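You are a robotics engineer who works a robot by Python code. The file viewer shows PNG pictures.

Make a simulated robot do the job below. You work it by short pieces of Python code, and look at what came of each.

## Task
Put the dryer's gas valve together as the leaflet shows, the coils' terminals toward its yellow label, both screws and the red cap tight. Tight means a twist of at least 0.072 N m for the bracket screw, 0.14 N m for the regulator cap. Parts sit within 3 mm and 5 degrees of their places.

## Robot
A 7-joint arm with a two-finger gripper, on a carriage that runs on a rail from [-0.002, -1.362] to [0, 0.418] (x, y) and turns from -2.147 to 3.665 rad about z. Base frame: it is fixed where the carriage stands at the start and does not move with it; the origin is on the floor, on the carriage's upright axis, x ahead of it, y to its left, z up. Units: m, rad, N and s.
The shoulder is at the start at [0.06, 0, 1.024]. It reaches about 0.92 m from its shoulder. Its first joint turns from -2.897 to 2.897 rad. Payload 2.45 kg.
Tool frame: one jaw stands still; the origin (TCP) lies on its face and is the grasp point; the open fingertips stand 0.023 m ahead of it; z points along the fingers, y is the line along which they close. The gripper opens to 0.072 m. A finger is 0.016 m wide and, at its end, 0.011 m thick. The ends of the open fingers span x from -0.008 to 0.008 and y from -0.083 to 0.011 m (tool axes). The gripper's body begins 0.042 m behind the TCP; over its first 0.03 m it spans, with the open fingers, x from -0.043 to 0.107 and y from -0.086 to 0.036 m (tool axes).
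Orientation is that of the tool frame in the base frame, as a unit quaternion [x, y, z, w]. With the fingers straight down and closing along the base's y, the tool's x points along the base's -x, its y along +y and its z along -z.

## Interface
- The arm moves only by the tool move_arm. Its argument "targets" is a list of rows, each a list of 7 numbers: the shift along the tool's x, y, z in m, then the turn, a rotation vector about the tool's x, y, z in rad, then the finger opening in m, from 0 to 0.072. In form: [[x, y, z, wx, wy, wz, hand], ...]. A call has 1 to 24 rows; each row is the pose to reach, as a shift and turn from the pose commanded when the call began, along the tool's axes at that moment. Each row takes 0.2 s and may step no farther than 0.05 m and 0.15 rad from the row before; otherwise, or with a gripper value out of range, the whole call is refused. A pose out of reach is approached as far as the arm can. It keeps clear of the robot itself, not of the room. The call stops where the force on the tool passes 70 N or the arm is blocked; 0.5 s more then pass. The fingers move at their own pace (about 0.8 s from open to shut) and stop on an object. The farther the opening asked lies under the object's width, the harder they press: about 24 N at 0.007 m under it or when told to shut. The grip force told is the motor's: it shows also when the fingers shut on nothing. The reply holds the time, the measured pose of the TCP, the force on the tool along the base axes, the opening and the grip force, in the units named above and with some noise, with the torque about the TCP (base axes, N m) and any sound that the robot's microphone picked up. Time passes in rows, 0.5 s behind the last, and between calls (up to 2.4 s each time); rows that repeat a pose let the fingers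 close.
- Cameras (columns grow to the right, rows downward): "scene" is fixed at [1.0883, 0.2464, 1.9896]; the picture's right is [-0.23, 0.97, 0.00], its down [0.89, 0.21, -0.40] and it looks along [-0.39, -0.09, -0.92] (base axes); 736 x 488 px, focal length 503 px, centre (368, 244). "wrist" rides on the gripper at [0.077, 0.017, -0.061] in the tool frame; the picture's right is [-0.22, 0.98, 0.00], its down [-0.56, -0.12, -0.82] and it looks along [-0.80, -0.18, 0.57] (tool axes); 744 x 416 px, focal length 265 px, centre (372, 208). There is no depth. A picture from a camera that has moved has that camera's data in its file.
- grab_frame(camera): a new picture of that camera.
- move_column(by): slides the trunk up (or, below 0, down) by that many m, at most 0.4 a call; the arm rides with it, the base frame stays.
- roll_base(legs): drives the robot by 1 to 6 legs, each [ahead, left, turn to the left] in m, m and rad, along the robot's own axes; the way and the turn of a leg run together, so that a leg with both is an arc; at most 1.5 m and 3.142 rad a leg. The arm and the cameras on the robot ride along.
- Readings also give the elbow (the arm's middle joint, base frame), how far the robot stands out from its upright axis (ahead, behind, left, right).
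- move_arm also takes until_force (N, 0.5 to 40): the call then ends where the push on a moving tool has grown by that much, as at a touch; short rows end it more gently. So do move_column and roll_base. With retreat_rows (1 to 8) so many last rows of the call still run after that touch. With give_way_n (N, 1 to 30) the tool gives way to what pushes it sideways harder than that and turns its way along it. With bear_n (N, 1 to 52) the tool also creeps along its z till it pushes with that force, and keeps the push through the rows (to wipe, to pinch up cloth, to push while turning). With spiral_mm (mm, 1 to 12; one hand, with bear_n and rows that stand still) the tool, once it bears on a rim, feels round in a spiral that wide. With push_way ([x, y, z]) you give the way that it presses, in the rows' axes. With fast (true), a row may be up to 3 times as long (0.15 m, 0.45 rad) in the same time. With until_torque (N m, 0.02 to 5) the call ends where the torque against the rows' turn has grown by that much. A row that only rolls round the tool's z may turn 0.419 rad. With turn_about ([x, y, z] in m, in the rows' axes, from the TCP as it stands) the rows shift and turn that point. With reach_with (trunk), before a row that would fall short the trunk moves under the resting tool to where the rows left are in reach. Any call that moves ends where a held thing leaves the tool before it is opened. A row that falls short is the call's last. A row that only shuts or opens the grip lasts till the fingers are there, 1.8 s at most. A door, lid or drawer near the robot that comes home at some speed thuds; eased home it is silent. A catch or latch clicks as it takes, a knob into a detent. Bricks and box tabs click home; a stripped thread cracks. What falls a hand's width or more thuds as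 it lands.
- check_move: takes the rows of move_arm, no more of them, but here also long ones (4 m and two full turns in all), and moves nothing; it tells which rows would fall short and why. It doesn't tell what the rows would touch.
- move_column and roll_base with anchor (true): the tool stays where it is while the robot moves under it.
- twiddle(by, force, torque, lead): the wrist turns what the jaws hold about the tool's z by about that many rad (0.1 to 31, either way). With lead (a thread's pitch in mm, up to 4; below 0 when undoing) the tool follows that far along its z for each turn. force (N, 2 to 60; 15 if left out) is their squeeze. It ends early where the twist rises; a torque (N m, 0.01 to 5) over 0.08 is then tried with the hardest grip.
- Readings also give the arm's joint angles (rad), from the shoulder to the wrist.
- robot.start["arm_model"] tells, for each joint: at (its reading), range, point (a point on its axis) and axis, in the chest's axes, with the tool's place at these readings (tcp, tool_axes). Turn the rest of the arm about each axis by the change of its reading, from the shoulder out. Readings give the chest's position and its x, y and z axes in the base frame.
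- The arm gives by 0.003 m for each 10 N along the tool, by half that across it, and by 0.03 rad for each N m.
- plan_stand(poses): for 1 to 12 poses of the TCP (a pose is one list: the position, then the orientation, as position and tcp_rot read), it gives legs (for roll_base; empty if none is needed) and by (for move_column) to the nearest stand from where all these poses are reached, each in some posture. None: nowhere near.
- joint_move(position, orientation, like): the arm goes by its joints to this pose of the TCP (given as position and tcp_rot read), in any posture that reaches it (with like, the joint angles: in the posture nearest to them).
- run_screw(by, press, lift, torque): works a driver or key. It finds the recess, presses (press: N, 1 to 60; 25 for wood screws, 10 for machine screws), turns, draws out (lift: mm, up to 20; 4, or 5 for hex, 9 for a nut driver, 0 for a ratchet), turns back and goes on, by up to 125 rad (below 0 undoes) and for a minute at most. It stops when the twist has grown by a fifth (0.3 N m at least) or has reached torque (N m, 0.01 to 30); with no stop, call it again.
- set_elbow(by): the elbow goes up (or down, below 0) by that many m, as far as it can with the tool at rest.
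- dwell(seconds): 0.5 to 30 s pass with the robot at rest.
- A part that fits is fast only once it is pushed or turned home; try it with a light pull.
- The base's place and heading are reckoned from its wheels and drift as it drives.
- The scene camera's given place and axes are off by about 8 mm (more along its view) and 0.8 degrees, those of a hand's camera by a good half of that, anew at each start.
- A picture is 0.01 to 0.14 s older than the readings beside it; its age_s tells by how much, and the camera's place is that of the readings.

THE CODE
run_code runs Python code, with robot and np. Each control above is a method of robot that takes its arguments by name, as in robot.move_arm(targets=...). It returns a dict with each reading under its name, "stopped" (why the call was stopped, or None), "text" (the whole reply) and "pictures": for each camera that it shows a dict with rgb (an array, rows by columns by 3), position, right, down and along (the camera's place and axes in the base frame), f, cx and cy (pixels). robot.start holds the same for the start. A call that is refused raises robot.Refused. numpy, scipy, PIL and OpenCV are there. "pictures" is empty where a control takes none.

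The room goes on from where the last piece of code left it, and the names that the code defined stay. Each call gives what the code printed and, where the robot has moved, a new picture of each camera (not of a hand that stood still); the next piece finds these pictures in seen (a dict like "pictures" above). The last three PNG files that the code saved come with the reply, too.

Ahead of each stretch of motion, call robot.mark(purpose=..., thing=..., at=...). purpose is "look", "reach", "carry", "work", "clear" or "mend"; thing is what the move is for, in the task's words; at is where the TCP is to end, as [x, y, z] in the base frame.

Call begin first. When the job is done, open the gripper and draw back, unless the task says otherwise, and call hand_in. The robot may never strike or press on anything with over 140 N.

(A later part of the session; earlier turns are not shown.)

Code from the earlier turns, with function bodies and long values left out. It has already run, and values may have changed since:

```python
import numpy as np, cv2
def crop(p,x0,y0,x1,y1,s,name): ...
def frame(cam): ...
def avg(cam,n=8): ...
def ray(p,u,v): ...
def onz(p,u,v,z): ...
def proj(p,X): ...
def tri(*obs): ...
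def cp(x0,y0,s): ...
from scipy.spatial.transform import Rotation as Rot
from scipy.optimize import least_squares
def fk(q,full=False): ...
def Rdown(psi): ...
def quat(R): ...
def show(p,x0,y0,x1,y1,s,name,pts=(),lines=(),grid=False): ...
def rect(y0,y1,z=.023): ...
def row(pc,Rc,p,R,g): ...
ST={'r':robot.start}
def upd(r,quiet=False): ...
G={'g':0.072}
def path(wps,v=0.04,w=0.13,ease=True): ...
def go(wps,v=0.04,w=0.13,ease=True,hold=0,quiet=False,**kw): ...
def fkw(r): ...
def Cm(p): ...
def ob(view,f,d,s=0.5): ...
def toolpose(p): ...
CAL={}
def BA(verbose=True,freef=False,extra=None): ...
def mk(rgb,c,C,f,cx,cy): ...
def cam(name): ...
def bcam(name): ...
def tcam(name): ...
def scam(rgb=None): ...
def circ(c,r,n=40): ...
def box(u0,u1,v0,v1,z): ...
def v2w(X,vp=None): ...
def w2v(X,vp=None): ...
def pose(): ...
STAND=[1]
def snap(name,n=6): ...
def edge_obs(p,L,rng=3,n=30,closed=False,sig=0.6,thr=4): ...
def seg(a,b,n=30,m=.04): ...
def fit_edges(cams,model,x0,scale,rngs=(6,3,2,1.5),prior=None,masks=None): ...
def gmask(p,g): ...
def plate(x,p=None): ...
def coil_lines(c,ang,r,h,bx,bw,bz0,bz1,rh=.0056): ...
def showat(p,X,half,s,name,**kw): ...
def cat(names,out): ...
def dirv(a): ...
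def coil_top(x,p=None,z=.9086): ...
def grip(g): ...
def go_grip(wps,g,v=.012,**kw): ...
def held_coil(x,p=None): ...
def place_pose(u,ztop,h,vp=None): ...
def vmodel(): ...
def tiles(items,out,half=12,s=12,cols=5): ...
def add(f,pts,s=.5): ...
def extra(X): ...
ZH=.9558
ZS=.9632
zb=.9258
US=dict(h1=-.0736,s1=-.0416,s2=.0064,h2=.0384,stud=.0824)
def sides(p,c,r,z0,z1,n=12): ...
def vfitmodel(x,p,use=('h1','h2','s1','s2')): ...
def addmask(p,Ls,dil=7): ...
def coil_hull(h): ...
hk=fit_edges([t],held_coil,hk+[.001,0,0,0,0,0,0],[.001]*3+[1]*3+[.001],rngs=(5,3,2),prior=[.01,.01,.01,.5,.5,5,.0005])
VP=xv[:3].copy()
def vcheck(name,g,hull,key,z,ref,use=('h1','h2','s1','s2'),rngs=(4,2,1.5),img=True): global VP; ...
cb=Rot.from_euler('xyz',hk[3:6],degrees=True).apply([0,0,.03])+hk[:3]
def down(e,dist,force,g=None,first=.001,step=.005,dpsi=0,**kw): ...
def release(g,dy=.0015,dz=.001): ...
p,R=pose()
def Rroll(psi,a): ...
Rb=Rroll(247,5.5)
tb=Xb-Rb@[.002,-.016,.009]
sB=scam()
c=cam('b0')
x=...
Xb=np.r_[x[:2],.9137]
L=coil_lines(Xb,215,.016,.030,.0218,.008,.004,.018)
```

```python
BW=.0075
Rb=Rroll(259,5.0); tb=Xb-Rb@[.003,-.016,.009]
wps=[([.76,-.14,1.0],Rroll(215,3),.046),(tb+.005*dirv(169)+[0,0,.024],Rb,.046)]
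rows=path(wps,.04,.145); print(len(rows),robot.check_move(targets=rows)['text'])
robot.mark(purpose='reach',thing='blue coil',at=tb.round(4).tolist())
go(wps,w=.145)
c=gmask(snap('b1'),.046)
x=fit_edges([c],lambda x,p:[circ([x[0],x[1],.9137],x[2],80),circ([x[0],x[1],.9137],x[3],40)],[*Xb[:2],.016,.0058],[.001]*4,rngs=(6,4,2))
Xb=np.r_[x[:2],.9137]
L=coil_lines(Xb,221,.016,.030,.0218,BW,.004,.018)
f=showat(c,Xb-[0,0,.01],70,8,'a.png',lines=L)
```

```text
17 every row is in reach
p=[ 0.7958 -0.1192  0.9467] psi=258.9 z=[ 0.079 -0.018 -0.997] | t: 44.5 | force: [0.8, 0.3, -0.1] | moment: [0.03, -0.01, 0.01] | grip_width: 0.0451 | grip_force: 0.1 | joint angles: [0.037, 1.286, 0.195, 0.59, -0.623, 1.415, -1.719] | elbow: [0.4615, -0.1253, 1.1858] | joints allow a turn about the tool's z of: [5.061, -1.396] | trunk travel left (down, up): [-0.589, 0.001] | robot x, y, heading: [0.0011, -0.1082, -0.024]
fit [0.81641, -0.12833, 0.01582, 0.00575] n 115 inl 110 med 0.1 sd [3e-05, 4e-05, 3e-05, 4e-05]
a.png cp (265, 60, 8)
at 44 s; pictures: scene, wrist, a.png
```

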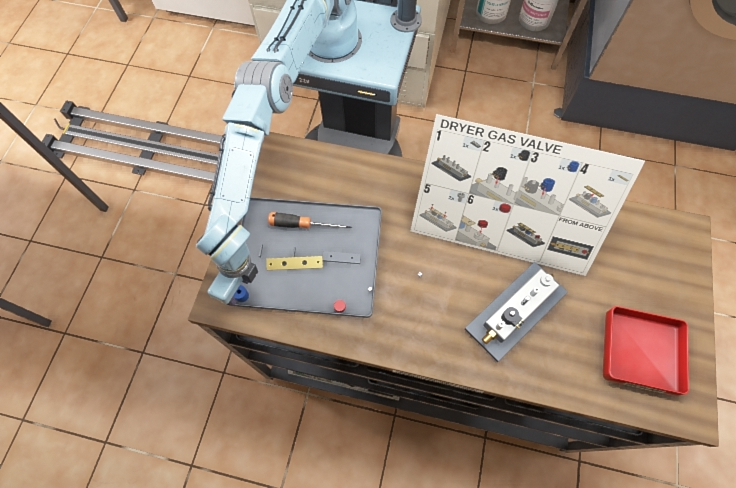

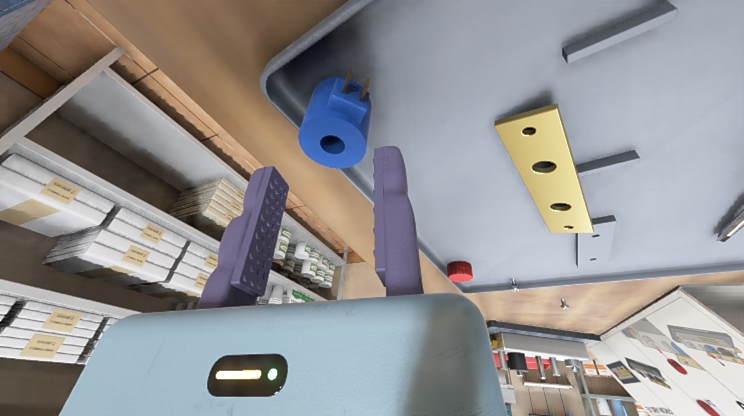

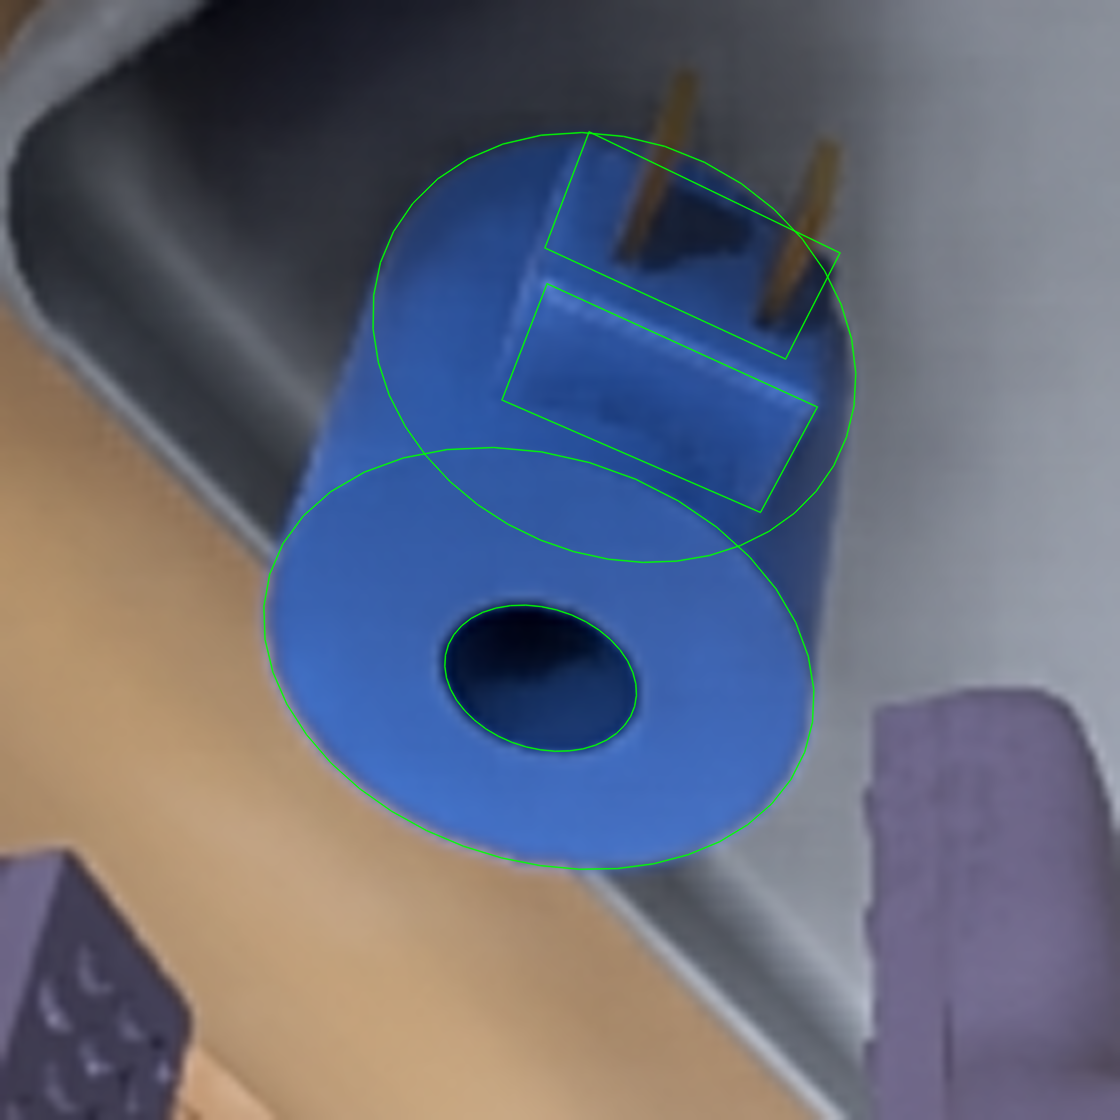

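```python
tb=Xb-[0,0,.0005]-Rb@[.0035,-.0174,.009]
go_grip([(tb+.003*dirv(169)+[0,0,.004],Rb,.045),(tb,Rb,.040)],.020)
snap('b2')
robot.mark(purpose='carry',thing='blue coil',at=place_pose(US['s2'],.9555,np.array([.003,-.016,.009,0,0,38]))[0].round(4).tolist())
p,R=pose()
go([(p+[-.008,0,.035],R,.02,.025),([.74,-.11,1.02],Rdown(215),.02),([.66,-.09,1.05],Rdown(165),.02)],w=.145)
c=snap('b3')
def held_coil(x,p=None):
    R=Rot.from_euler('xyz',[x[3],x[4],x[5]],degrees=True); a=np.radians(np.linspace(-100,-25,24)); a2=np.radians(np.linspace(25,60,12))
    L=[circ([0,0,0],.016,80),circ([0,0,0],.00575,40)]+[np.stack([.016*np.cos(b),.016*np.sin(b),0*b+x[6]],1) for b in (a,a2)]
    L=[R.apply(l)+x[:3] for l in L]
    cl=R.inv().apply(CAL['mt']-x[:3]); L+=[R.apply(l)+x[:3] for l in sides({'position':cl},np.zeros(3),.016,.001,.029,16)]
    return L
for n in ('b2','b3'):
    t=tcam(n); hb=fit_edges([t],held_coil,[.003,-.0158,.009,0,0,38,.030],[.001]*3+[1]*3+[.001],rngs=(5,3,2,1.5),prior=[.01,.01,.01,2,2,.1,.0002])
Rh=Rot.from_euler('xyz',hb[3:6],degrees=True)
showat(t,hb[:3]+[0,0,.01],70,8,'a.png',lines=held_coil(hb)+[Rh.apply(box(.014,.022,-BW,BW,.004))+hb[:3]])
```

```text
p=[ 0.8    -0.1219  0.9225] psi=258.8 z=[ 0.088 -0.016 -0.996] | t: 46.4 | force: [0.0, -0.8, 1.6] | moment: [-0.01, 0.01, 0.01] | grip_width: 0.0308 | grip_force: 23.5 | joint angles: [0.038, 1.337, 0.197, 0.552, -0.618, 1.389, -1.716] | elbow: [0.4622, -0.1265, 1.1626] | joints allow a turn about the tool's z of: [5.061, -1.396] | trunk travel left (down, up): [-0.589, 0.001] | robot x, y, heading: [0.0011, -0.1082, -0.024]
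p=[ 0.6584 -0.0942  1.0477] psi=164.8 z=[ 0.004 -0.001 -1.   ] | t: 49.8 | force: [0.2, -0.6, -0.3] | moment: [-0.01, 0.01, -0.04] | grip_width: 0.0308 | grip_force: 24.1 | joint angles: [-0.117, 0.757, -0.113, 1.396, -0.223, 1.161, -0.091] | elbow: [0.3694, -0.0867, 1.3758] | joints allow a turn about the tool's z of: [4.712, -3.316] | trunk travel left (down, up): [-0.589, 0.001] | robot x, y, heading: [0.001, -0.1082, -0.024]
fit [0.00185, -0.01556, 0.00759, 0.11454, 0.13275, 37.99972, 0.03003] n 166 inl 160 med 0.11 sd [0.00017, 9e-05, 0.00016, 0.12269, 0.19722, 0.13333, 0.00018]
fit [0.00148, -0.01574, 0.00793, -0.31973, -0.13156, 37.99961, 0.0303] n 168 inl 157 med 0.18 sd [0.0003, 0.00015, 0.00027, 0.14953, 0.30476, 0.13333, 0.00035]
a.png cp (270, 103, 8)
at 50 s; pictures: scene, wrist, a.png
```

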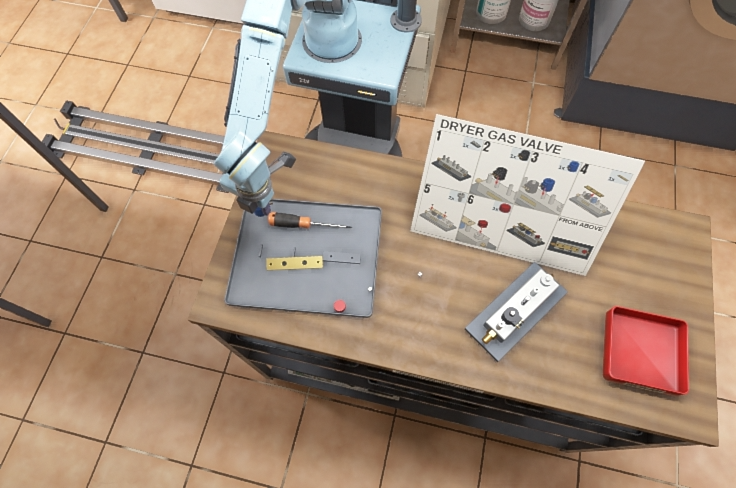

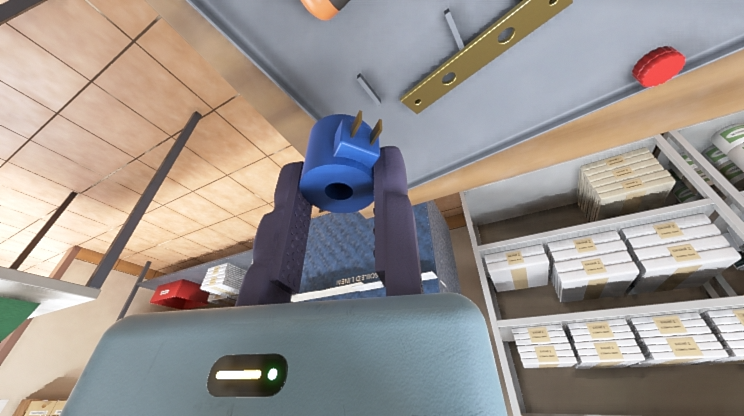

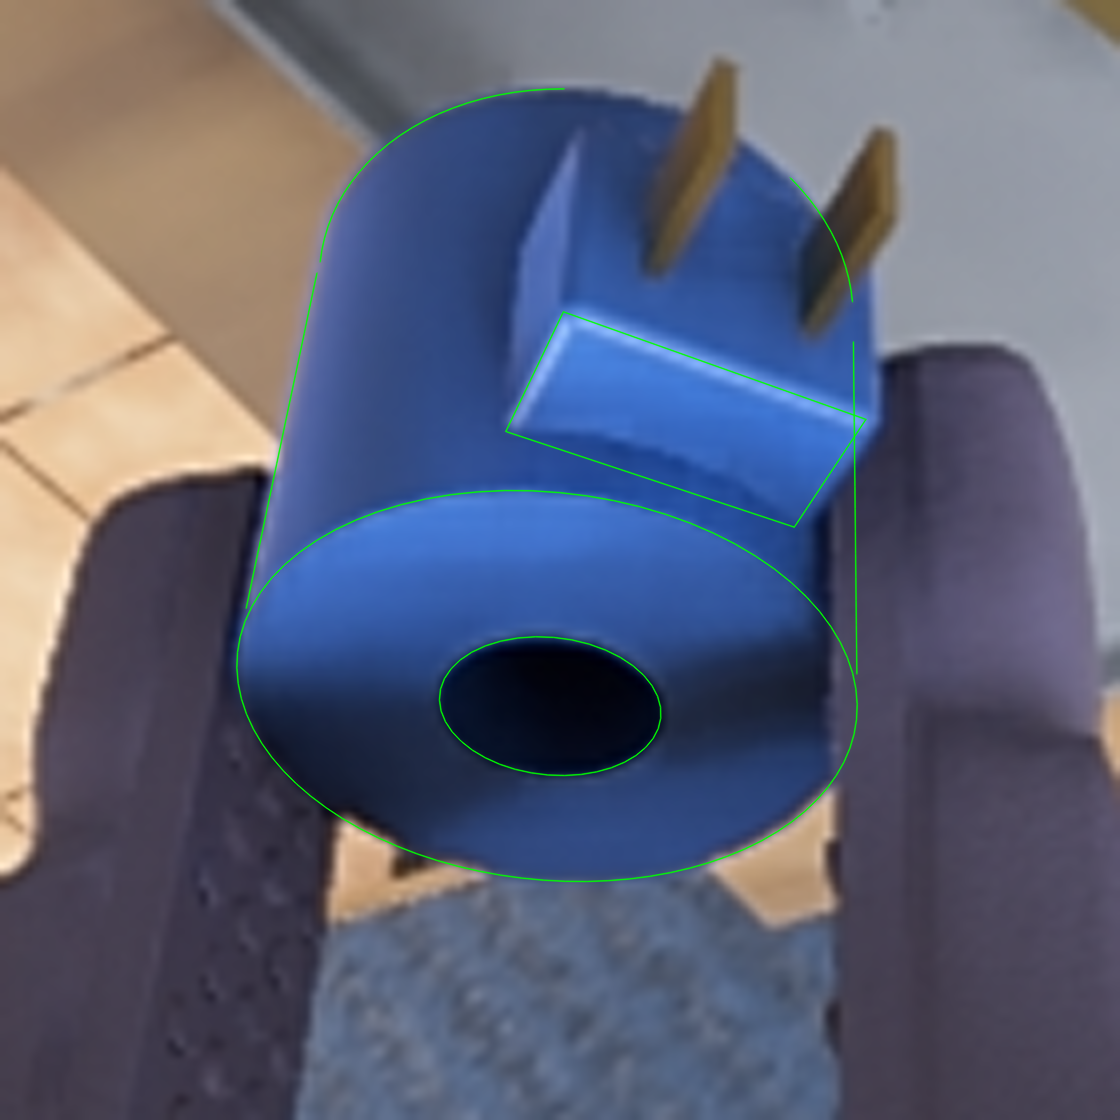

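```python
hb=np.array([.0018,-.0156,.0076,0,0,38.5,.030])
def roll_to(y,h):
    x_,y_,h_=ST['r']['robot x, y, heading']; dy=y-y_; hm=(h+h_)/2
    STAND[0]+=1
    return upd(robot.roll_base(legs=[[float(dy*np.sin(hm)),float(dy*np.cos(hm)),float(h-h_)]]))
roll_to(.412,.01)
tp,Rp=place_pose(US['s2'],ZS+.030+.014,hb)
go([(tp,Rp,.02)],w=.145)
cb=hb[:3]+[0,0,.03]
c,e=vcheck('b4',.032,coil_hull(hb),'s2',ZS,cb,use=('h1','h2','s2'),rngs=(8,4,2,1.5))
```

```text
p=[0.6576 0.4464 1.0495] psi=166.4 z=[ 0.002  0.002 -1.   ] | t: 53.2 | force: [0.7, -0.9, -0.2] | moment: [-0.01, -0.03, 0.03] | grip_width: 0.0308 | grip_force: 23.4 | joint angles: [-0.117, 0.756, -0.113, 1.398, -0.223, 1.159, -0.091] | elbow: [0.3664, 0.4455, 1.376] | trunk travel left (down, up): [-0.589, 0.001] | robot x, y, heading: [-0.0011, 0.4131, -0.002]
p=[0.7195 0.4969 1.0133] psi=93.6 z=[ 0.006 -0.003 -1.   ] | t: 55.7 | force: [0.3, -0.5, -0.3] | moment: [-0.02, -0.02, -0.01] | grip_width: 0.0308 | grip_force: 23.6 | joint angles: [-0.312, 1.002, -0.433, 1.066, 0.014, 1.349, 1.03] | elbow: [0.4133, 0.5091, 1.2941] | joints allow a turn about the tool's z of: [3.142, -4.538] | trunk travel left (down, up): [-0.589, 0.001] | robot x, y, heading: [-0.0011, 0.4135, -0.002]
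fit [0.70955, 0.49102, 145.38572, -0.00014] n 183 inl 101 med 0.54 sd [6e-05, 9e-05, 0.05093, 0.00012]
target-ref in tool (mm) [-0.9   0.17 13.71] tool z [ 0.0073 -0.0035 -1.    ] psi 93.68
at 56 s; pictures: scene, wrist, a.png
```

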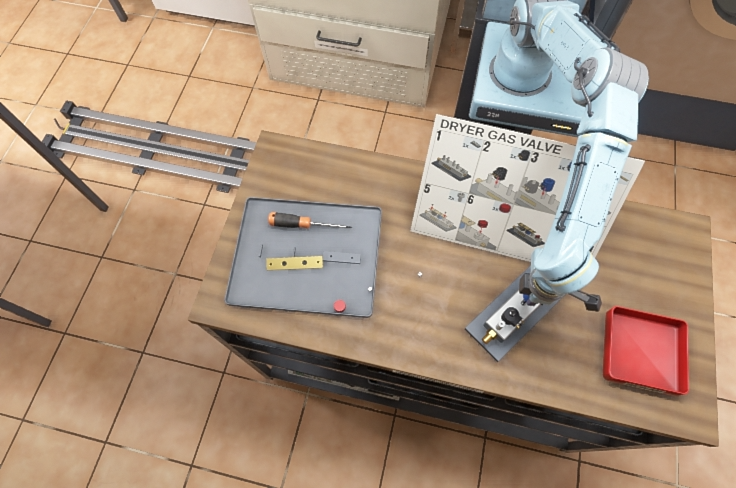

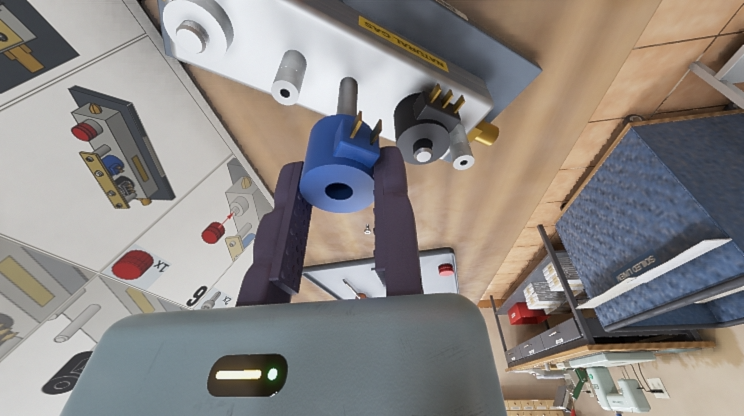

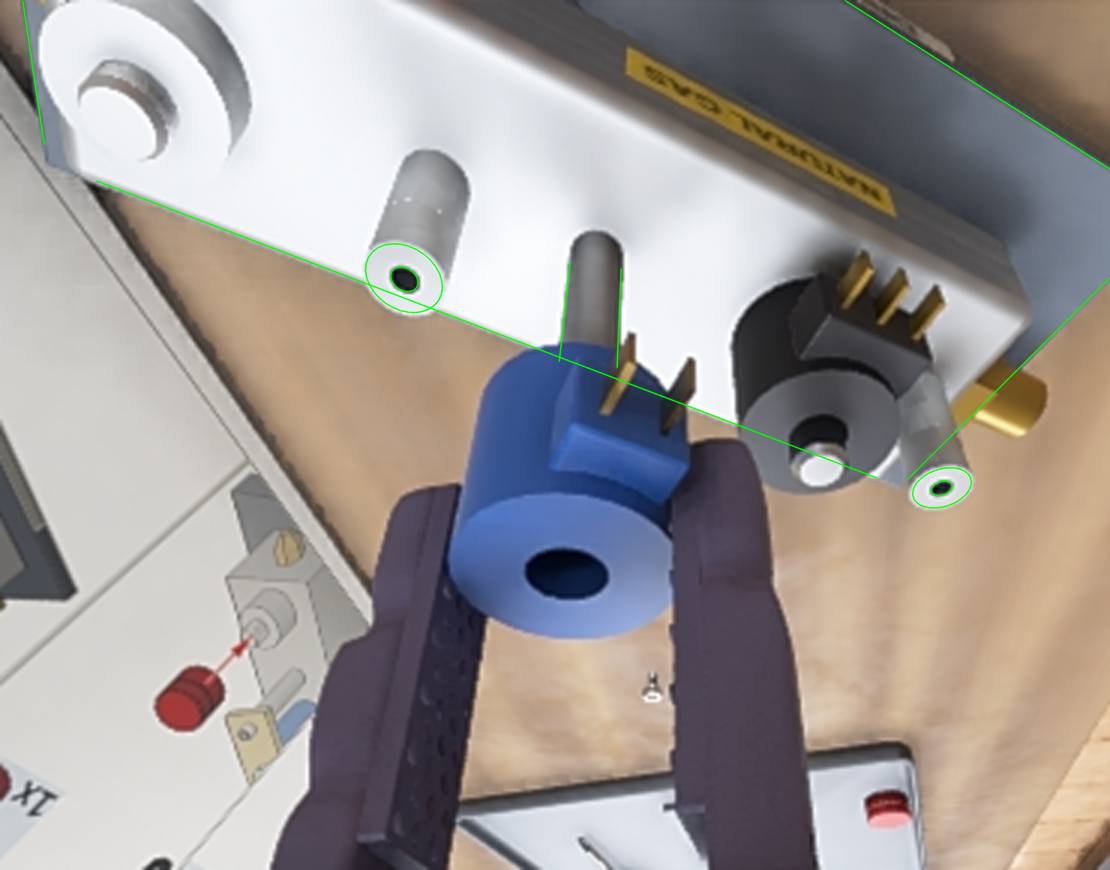

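```python
def vfitmodel(x,p,use=('h1','h2','s1','s2')):
    L=plate(x[:3]) if 'noplate' not in use else []
    for k in use:
        if k not in US: continue
        c_=v2w([US[k],0,0],x[:3])
        if k[0]=='h': L+=[circ(c_+[0,0,ZH],.00222,30),circ(c_+[0,0,ZH],.00615,30)]
        elif k!='stud': L+=sides(p,c_,.0052,zb+.002,ZS-.002,20)
    return [l+[0,0,x[3]] for l in L]
tp,Rp=place_pose(US['s2'],ZS+.030+.002,hb)
go([(tp,Rp,.02)],v=.008)
c,e=vcheck('b5',.032,coil_hull(hb),'s2',ZS,cb,use=('h1','h2','s2','noplate'))
if np.linalg.norm(e[:2])<.0015:
    down(e,e[2]+.0405,8,first=.0005)
    c=snap('b6'); print('coil top',(c['tp']+c['tR']@hb[:3]))
    show(c,200,60,520,300,3,'b.png')
```

```text
p=[0.7191 0.493  1.0033] psi=93.6 z=[-0.003  0.003 -1.   ] | t: 56.5 | force: [0.2, 0.2, -2.2] | moment: [-0.01, -0.01, 0.02] | grip_width: 0.0308 | grip_force: 23.7 | joint angles: [-0.302, 1.019, -0.426, 1.061, 0.023, 1.344, 1.025] | elbow: [0.411, 0.5071, 1.2902] | joints allow a turn about the tool's z of: [3.142, -4.538] | trunk travel left (down, up): [-0.589, 0.001] | robot x, y, heading: [-0.0011, 0.4135, -0.002]
fit [0.70922, 0.49034, 145.33191, 0.00014] n 129 inl 92 med 0.36 sd [5e-05, 0.0001, 0.06442, 0.00011]
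target-ref in tool (mm) [ 0.62 -0.12  2.35] tool z [-0.003   0.0029 -1.    ] psi 93.67
p=[0.7195 0.4939 0.9624] psi=93.9 z=[ 0.  0. -1.] | t: 59.5 | force: [0.0, -3.0, 0.6] | moment: [-0.07, -0.04, 0.01] | grip_width: 0.0308 | grip_force: 23.8 | joint angles: [-0.302, 1.07, -0.412, 1.084, 0.065, 1.255, 1.047] | elbow: [0.4188, 0.5133, 1.2707] | joints allow a turn about the tool's z of: [2.967, -4.538] | trunk travel left (down, up): [-0.59, 0.0] | robot x, y, heading: [-0.0011, 0.4135, -0.002] | stopped in row 10: the force on the tool changed by as much as was asked; the commanded pose now lies on the row's line, as far along as the tool got
coil top [0.70425094 0.49465068 0.95436092]
at 59 s; pictures: scene, wrist, a.png, b.png
```

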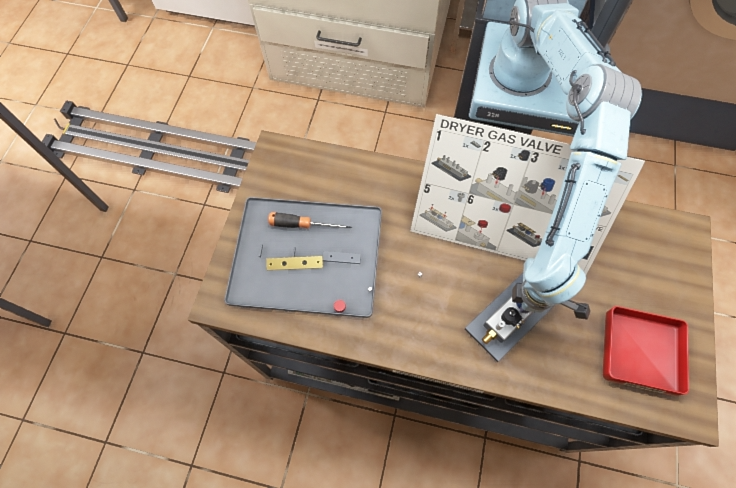

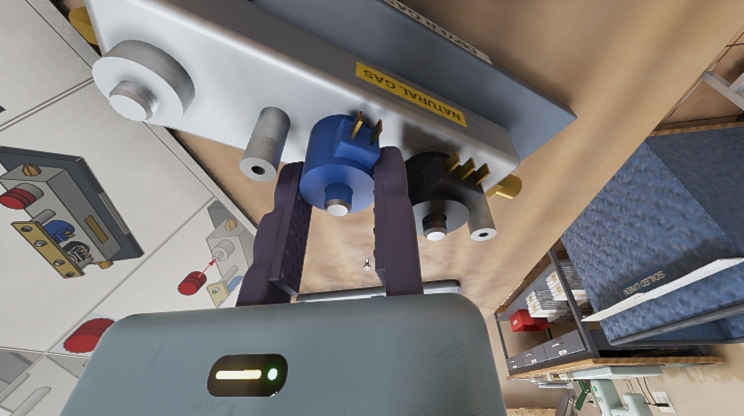

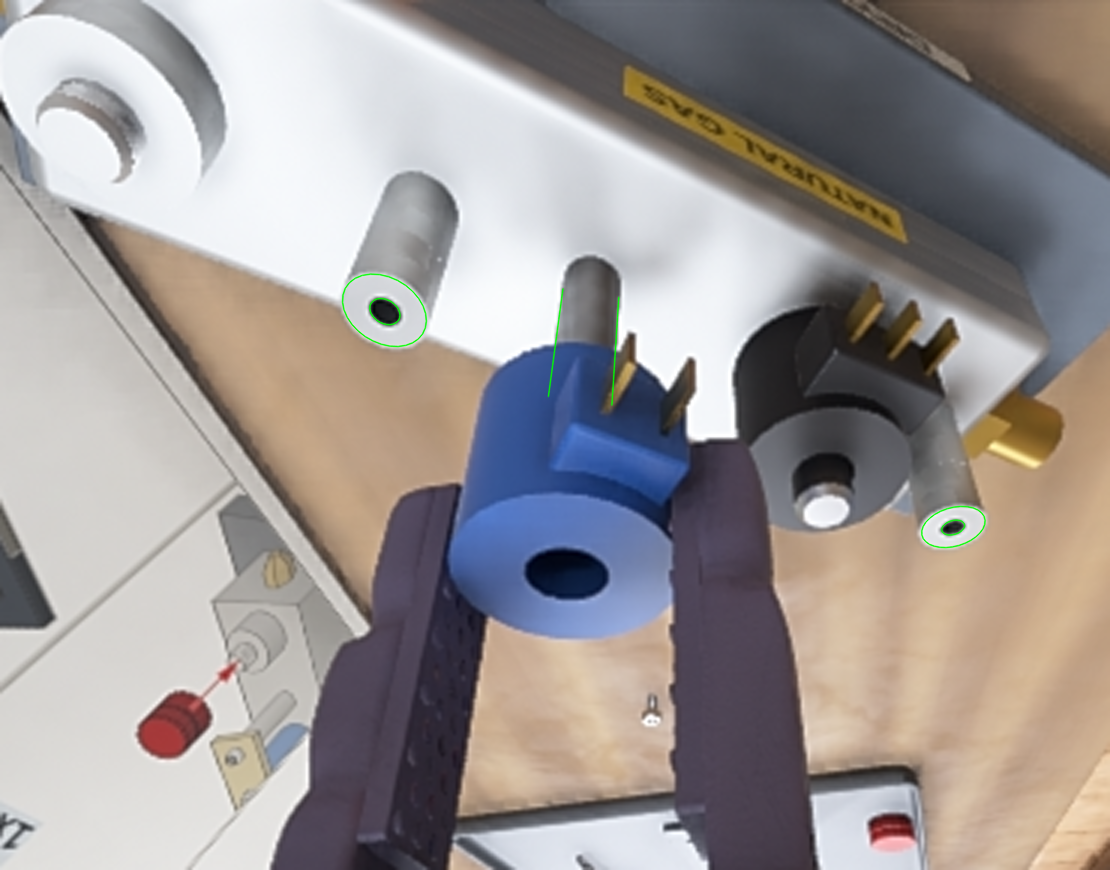

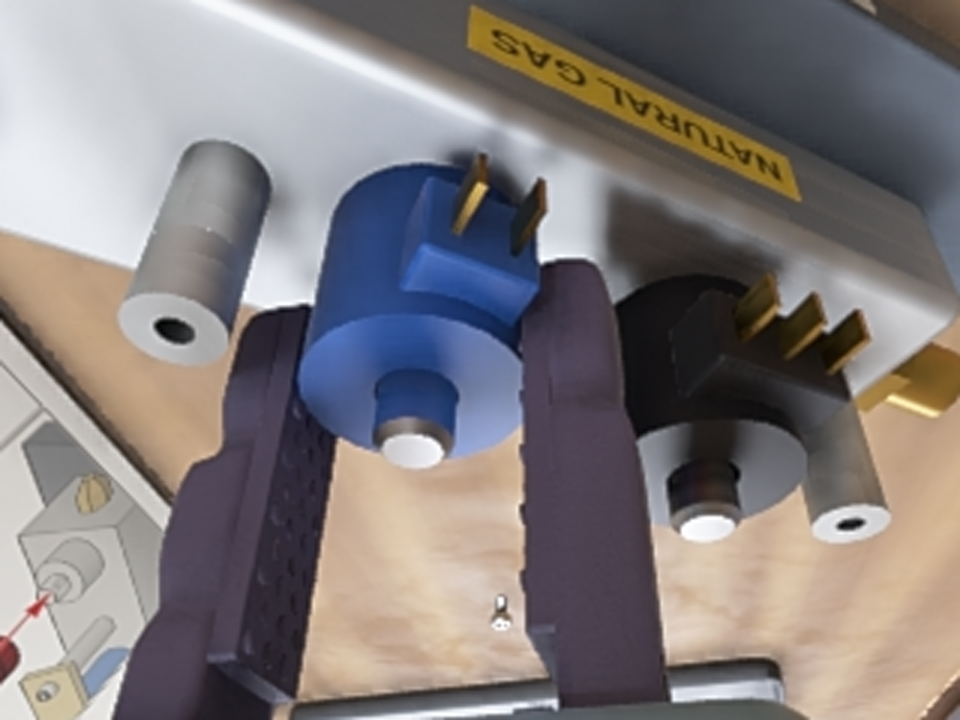

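```python
robot.mark(purpose='clear',thing='blue coil',at=[0.721,0.493,1.0])
g=.038; G['g']=g
upd(robot.move_arm(targets=[[-.0005,0,0,0,0,0,g],[-.0005,0,0,0,0,0,g],[-.0015,.002,0,0,0,0,g],[-.0015,.002,-.006,0,0,0,g],[-.0015,.002,-.018,0,0,0,g],[-.0015,.002,-.032,0,0,0,g],[-.0015,.002,-.04,0,0,0,g]]))
c,e=vcheck('b7',.038,None,'s2',ZS,cb,use=('h1','h2'),img=False)
L=coil_lines(v2w([US['s1'],0,.9555]),VP[2]-90,.016,.030,.0218,.0114,.004,.018)+coil_lines(v2w([US['s2'],0,.9555]),VP[2]-90,.016,.030,.0218,.0077,.004,.018)
show(c,250,50,500,210,6,'a.png',lines=[L[i] for i in (0,3,5,8)])
show(cam('b1'),480,90,660,280,6,'b.png')
show(cam('b3'),380,0,600,130,6,'c.png')
```

```text
p=[0.7205 0.4933 1.0044] psi=93.9 z=[ 0.  0. -1.] | t: 61.5 | force: [0.3, 0.1, 0.7] | moment: [0.03, -0.02, 0.0] | grip_width: 0.0377 | grip_force: 0.1 | joint angles: [-0.304, 1.019, -0.426, 1.059, 0.019, 1.346, 1.026] | elbow: [0.4128, 0.5111, 1.2877] | joints allow a turn about the tool's z of: [3.142, -4.538] | trunk travel left (down, up): [-0.59, 0.0] | robot x, y, heading: [-0.0011, 0.4135, -0.002]
fit [0.70975, 0.49116, 145.35614, 0.00078] n 175 inl 105 med 0.41 sd [6e-05, 9e-05, 0.04739, 0.00012]
target-ref in tool (mm) [ 0.42 -0.09  2.88] tool z [-9.e-04  3.e-04 -1.e+00] psi 93.83
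at 61 s; pictures: scene, wrist, a.png, b.png, c.png
```

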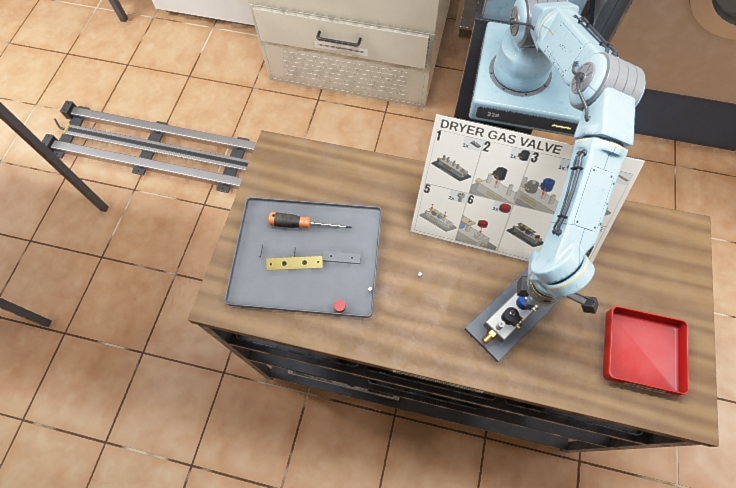

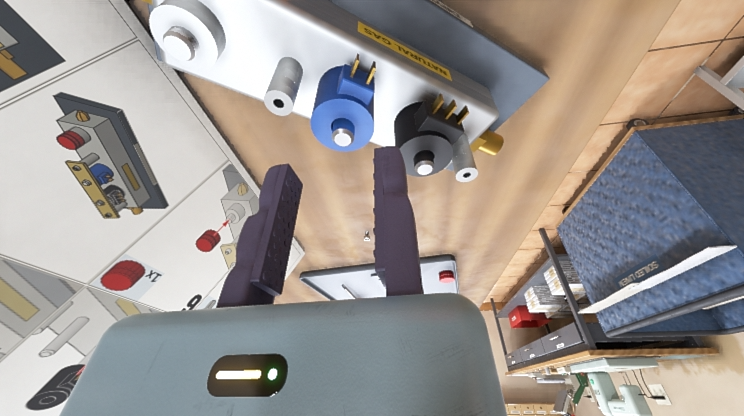

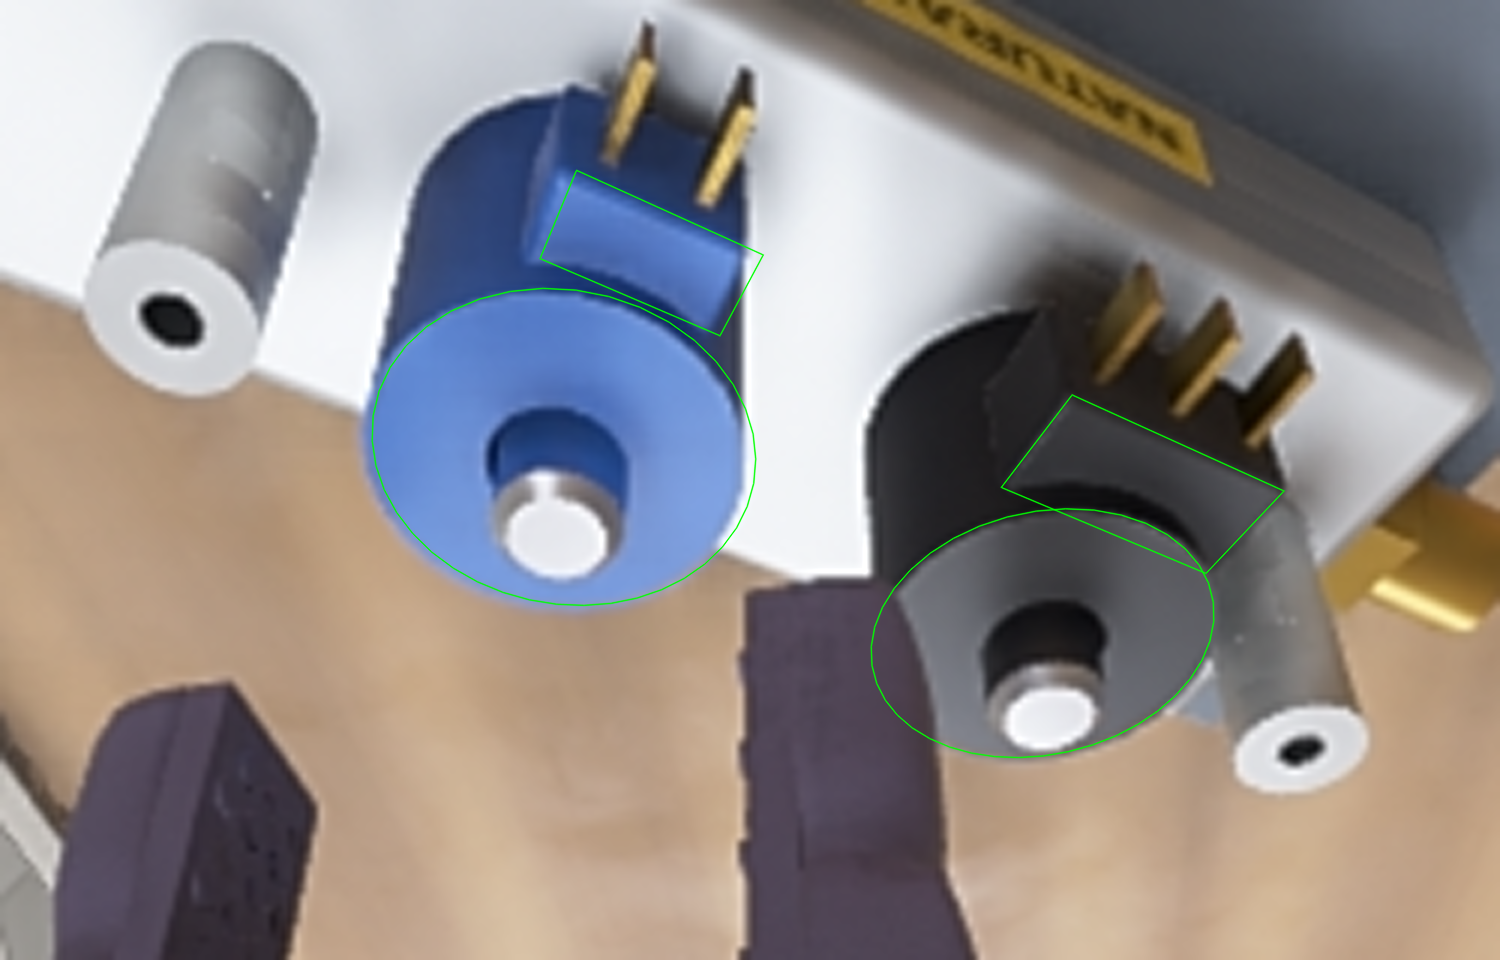

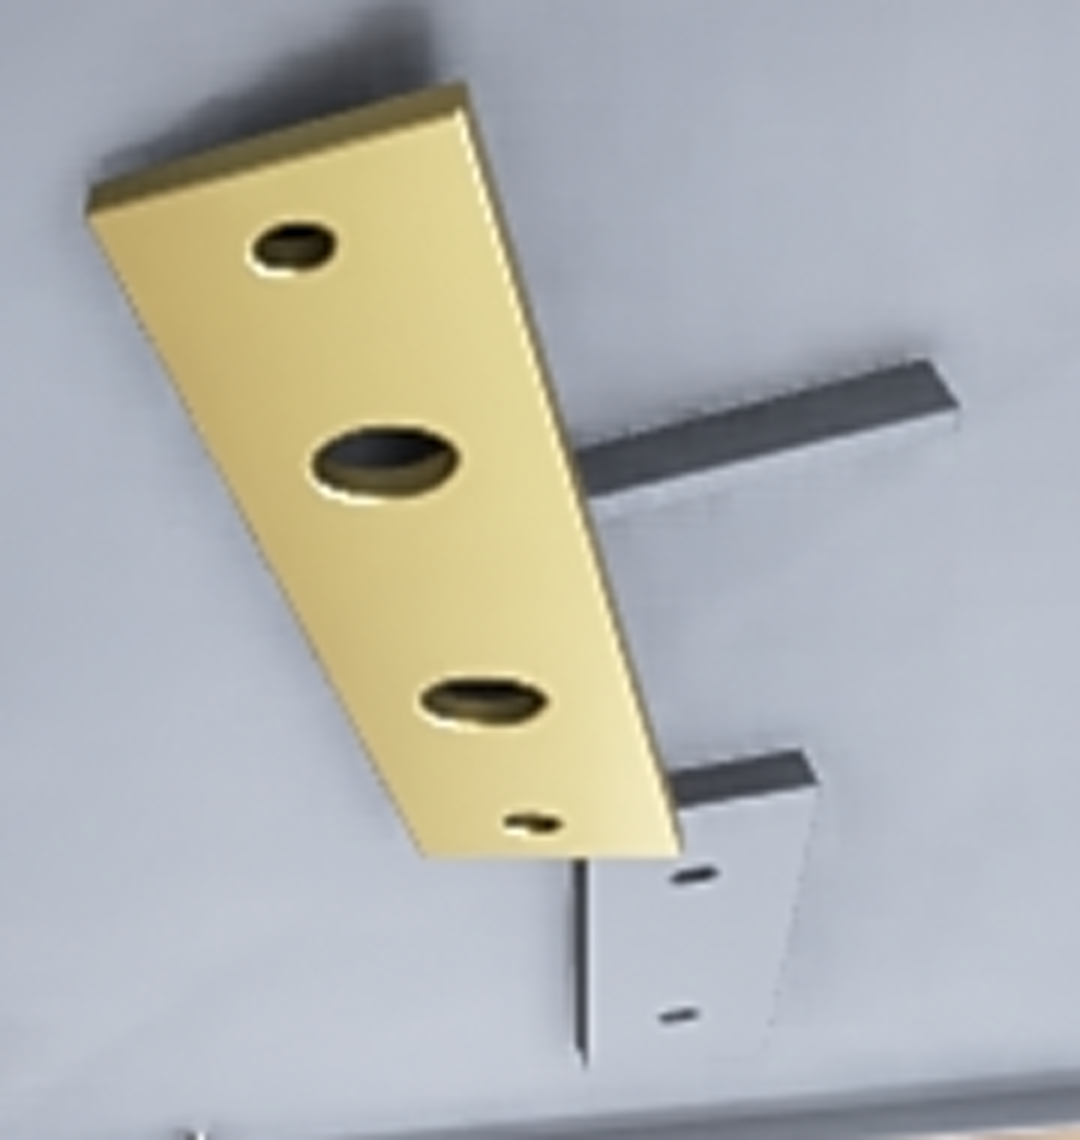

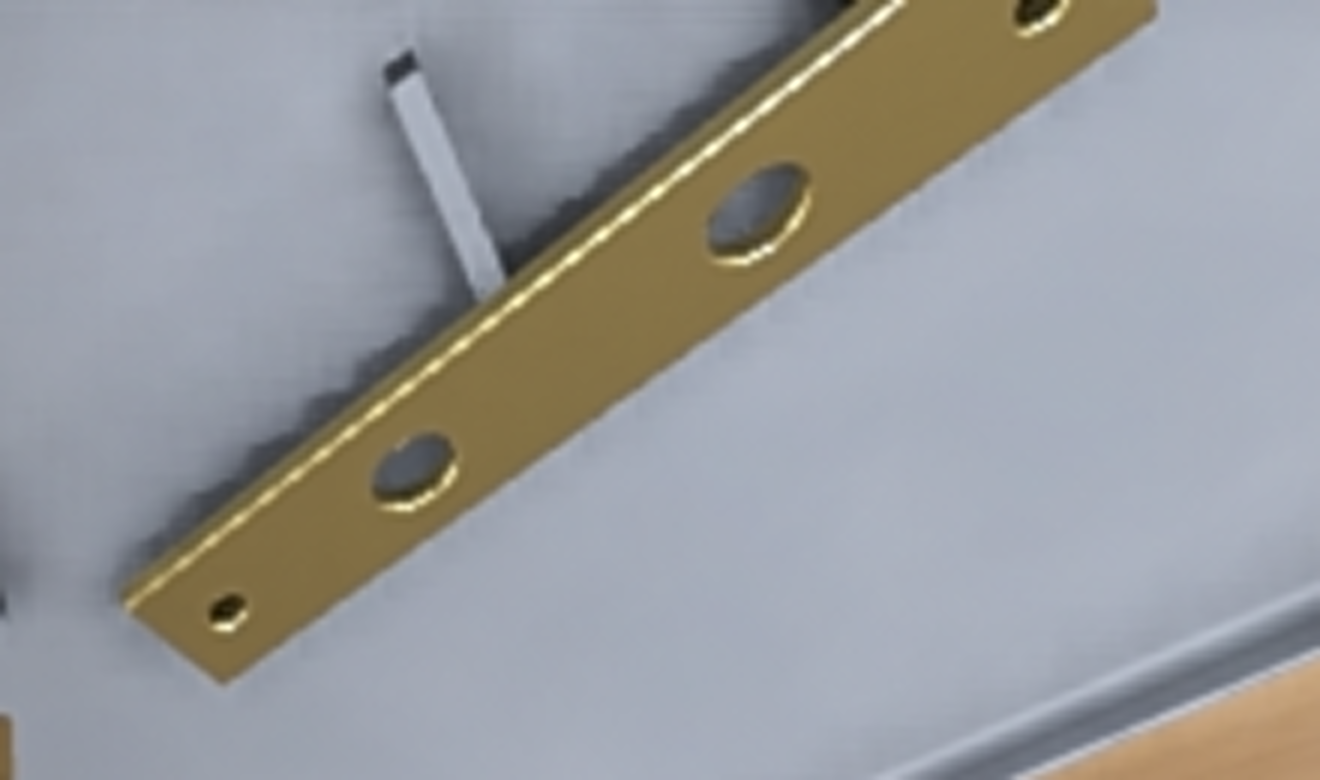

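```python
def br_lines(x,p=None,hl=.067,hw=.014,edges=True):
    # x: cx,cy,cz,yaw,roll,pitch
    R=Rot.from_euler('ZYX',[x[3],x[5],x[4]],degrees=True); b=box(-hl,hl,-hw,hw,0)
    L=[circ([s*.024,0,0],RB,30) for s in(-1,1)]+[circ([s*.056,0,0],RS,20) for s in(-1,1)]
    if edges: L+=[seg(b[i],b[i+1],50 if i%2==0 else 16) for i in range(4)]
    return [R.apply(l)+x[:3] for l in L]
RB,RS=.006,.0028
X=CAL['X']; bc=(X['br_s1']+X['br_s2'])/2; d=X['br_s2']-X['br_s1']; BR=np.r_[bc,np.degrees(np.arctan2(d[1],d[0])),0,0]; print(BR)
c1,c3=cam('b1'),cam('b3'); f1=cp(480,90,6); f3=cp(380,0,6)
def tob(P_): return (Rot.from_euler('z',-BR[3],degrees=True).apply(P_-BR[:3])*1e3).round(1)
for n,xy in {'s1':(292,250),'b1':(385,465),'b2':(483,704),'s2':(531,825),'c1':(85,216),'c2':(465,107),'c3':(683,856),'c4':(423,857)}.items(): print('b1',n,tob(onz(c1,*f1(*xy),.8923)))
for n,xy in {'s1':(229,613),'b1':(416,473),'b2':(760,214),'c1':(225,687),'c2':(124,610),'c4':(1160,12)}.items(): print('b3',n,tob(onz(c3,*f3(*xy),.8923)))
for xy in ((388,88),(416,72),(480,300),(505,278)): print('rib',tob(onz(c3,*f3(*xy),.8895)))
for xy in ((592,499),(960,406),(958,428)): print('rib',tob(onz(c1,*f1(*xy),.8895)))
sB=scam(); show(sB,250,240,335,285,14,'a.png',lines=br_lines(BR))
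```

```text
[ 7.15348076e-01 -3.01556260e-02  8.92232275e-01  1.05731246e+02
  0.00000000e+00  0.00000000e+00]
b1 s1 [-57.9   1.4   0.1]
b1 b1 [-25.9   1.6   0.1]
b1 b2 [22.3  1.4  0.1]
b1 s2 [54.4  1.1  0.1]
b1 c1 [-71.2 -11.    0.1]
b1 c2 [-64.9  15.2   0.1]
b1 c3 [72.3 15.   0.1]
b1 c4 [ 56.7 -11.3   0.1]
b3 s1 [-56.4   2.    0.1]
b3 b1 [-24.6   1.9   0.1]
b3 b2 [23.2  1.8  0.1]
b3 c1 [-64.5  -8.2   0.1]
b3 c2 [-67.6  13.5   0.1]
b3 c4 [64.  -8.5  0.1]
rib [-3.3 44.1 -2.7]
rib [-0.1 43.3 -2.7]
rib [-7.  15.1 -2.7]
rib [-3.4 15.3 -2.7]
rib [-6.1 16.4 -2.7]
rib [-2.7 43.8 -2.7]
rib [ 0.6 43.6 -2.7]
at 61 s; pictures: a.png
```

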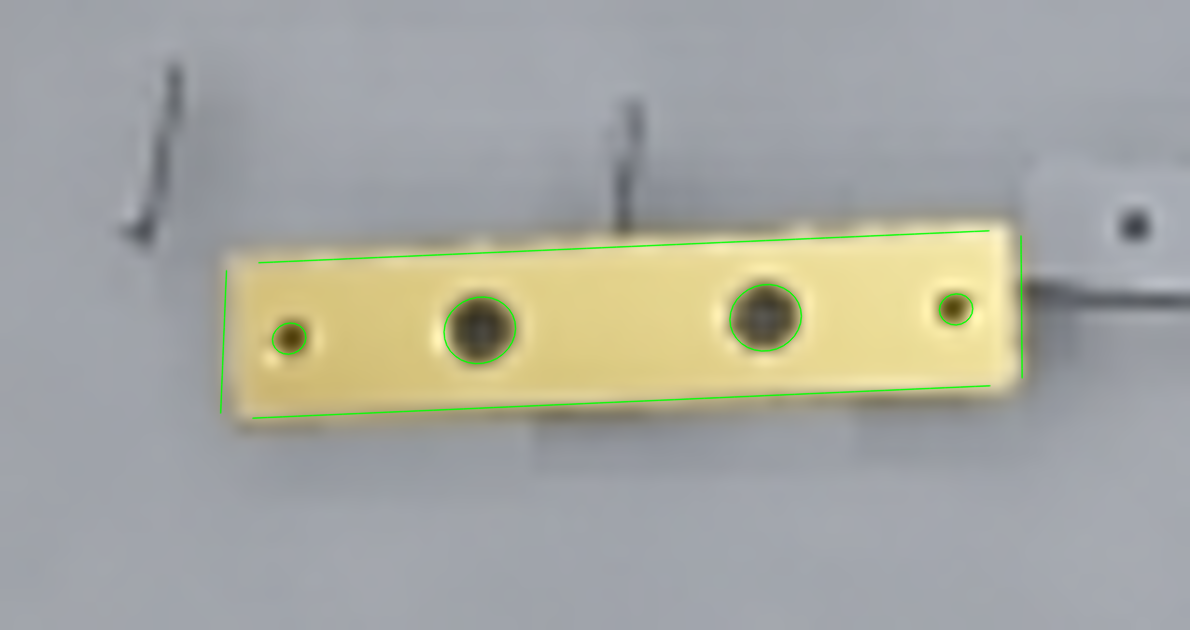

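```python
def brR(x): return Rot.from_euler('ZYX',[x[3],x[5],x[4]],degrees=True)
o1={'s1':(292,250),'b1':(385,465),'b2':(483,704),'s2':(531,825),'c1':(85,216),'c2':(465,107),'c3':(683,856),'c4':(423,857),'d1':(90,186),'d2':(466,82)}
o3={'s1':(229,613),'b1':(416,473),'b2':(760,214),'c1':(225,687),'c2':(124,610),'c4':(1160,12)}
oS={'s1':(290,338),'b1':(480,330),'b2':(765,317),'s2':(954,308),'c2':(226,255),'c3':(1015,217),'c4':(1020,385),'c1':(232,424)}
def bp(n,hl,hw,th): return {'s1':[-.056,0,0],'b1':[-.024,0,0],'b2':[.024,0,0],'s2':[.056,0,0],'c1':[-hl,-hw,0],'c2':[-hl,hw,0],'c3':[hl,hw,0],'c4':[hl,-hw,0],'d1':[-hl,-hw,-th],'d2':[-hl,hw,-th]}[n]
def res(y):
    e=[]
    for i,(p,f,o) in enumerate(((c1,f1,o1),(c3,f3,o3),(sB,cp(250,240,14),oS))):
        for n,xy in o.items(): e+=list(proj(p,brR(y).apply(bp(n,*y[6:9]))+y[:3]+y[9+3*i:12+3*i])-f(*xy))
    return np.r_[np.array(e)/.4,y[9:]/.0007]
s=least_squares(res,np.r_[BR[:4],20,0,.066,.014,.003,np.zeros(9)],x_scale=np.r_[[.001]*3,1,1,1,[.001]*12]); print(s.x.round(4),s.cost)
BR=s.x[:6].copy(); HL,HW,TH=s.x[6:9]
for n in ('c1','c2','c3','c4','d1'): print(n,(brR(BR).apply(bp(n,HL,HW,TH))+BR[:3]).round(4))
show(c1,480,90,660,280,5,'a.png',lines=br_lines(BR+np.r_[s.x[9:12],0,0,0],hl=HL,hw=HW))
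```

```text
[ 7.144000e-01 -3.110000e-02  8.910000e-01  1.056452e+02  1.603200e+01
 -3.253000e-01  6.610000e-02  1.380000e-02  3.200000e-03 -3.000000e-04
 -3.000000e-04  4.000000e-04  1.000000e-04 -2.000000e-04 -3.000000e-04
  1.000000e-04  4.000000e-04 -1.000000e-04] 8.225341091815723
c1 [ 0.745  -0.0911  0.8868]
c2 [ 0.7195 -0.0983  0.8945]
c3 [0.6838 0.029  0.8952]
c4 [0.7093 0.0362 0.8876]
d1 [ 0.7441 -0.0913  0.8838]
at 61 s; pictures: a.png
```

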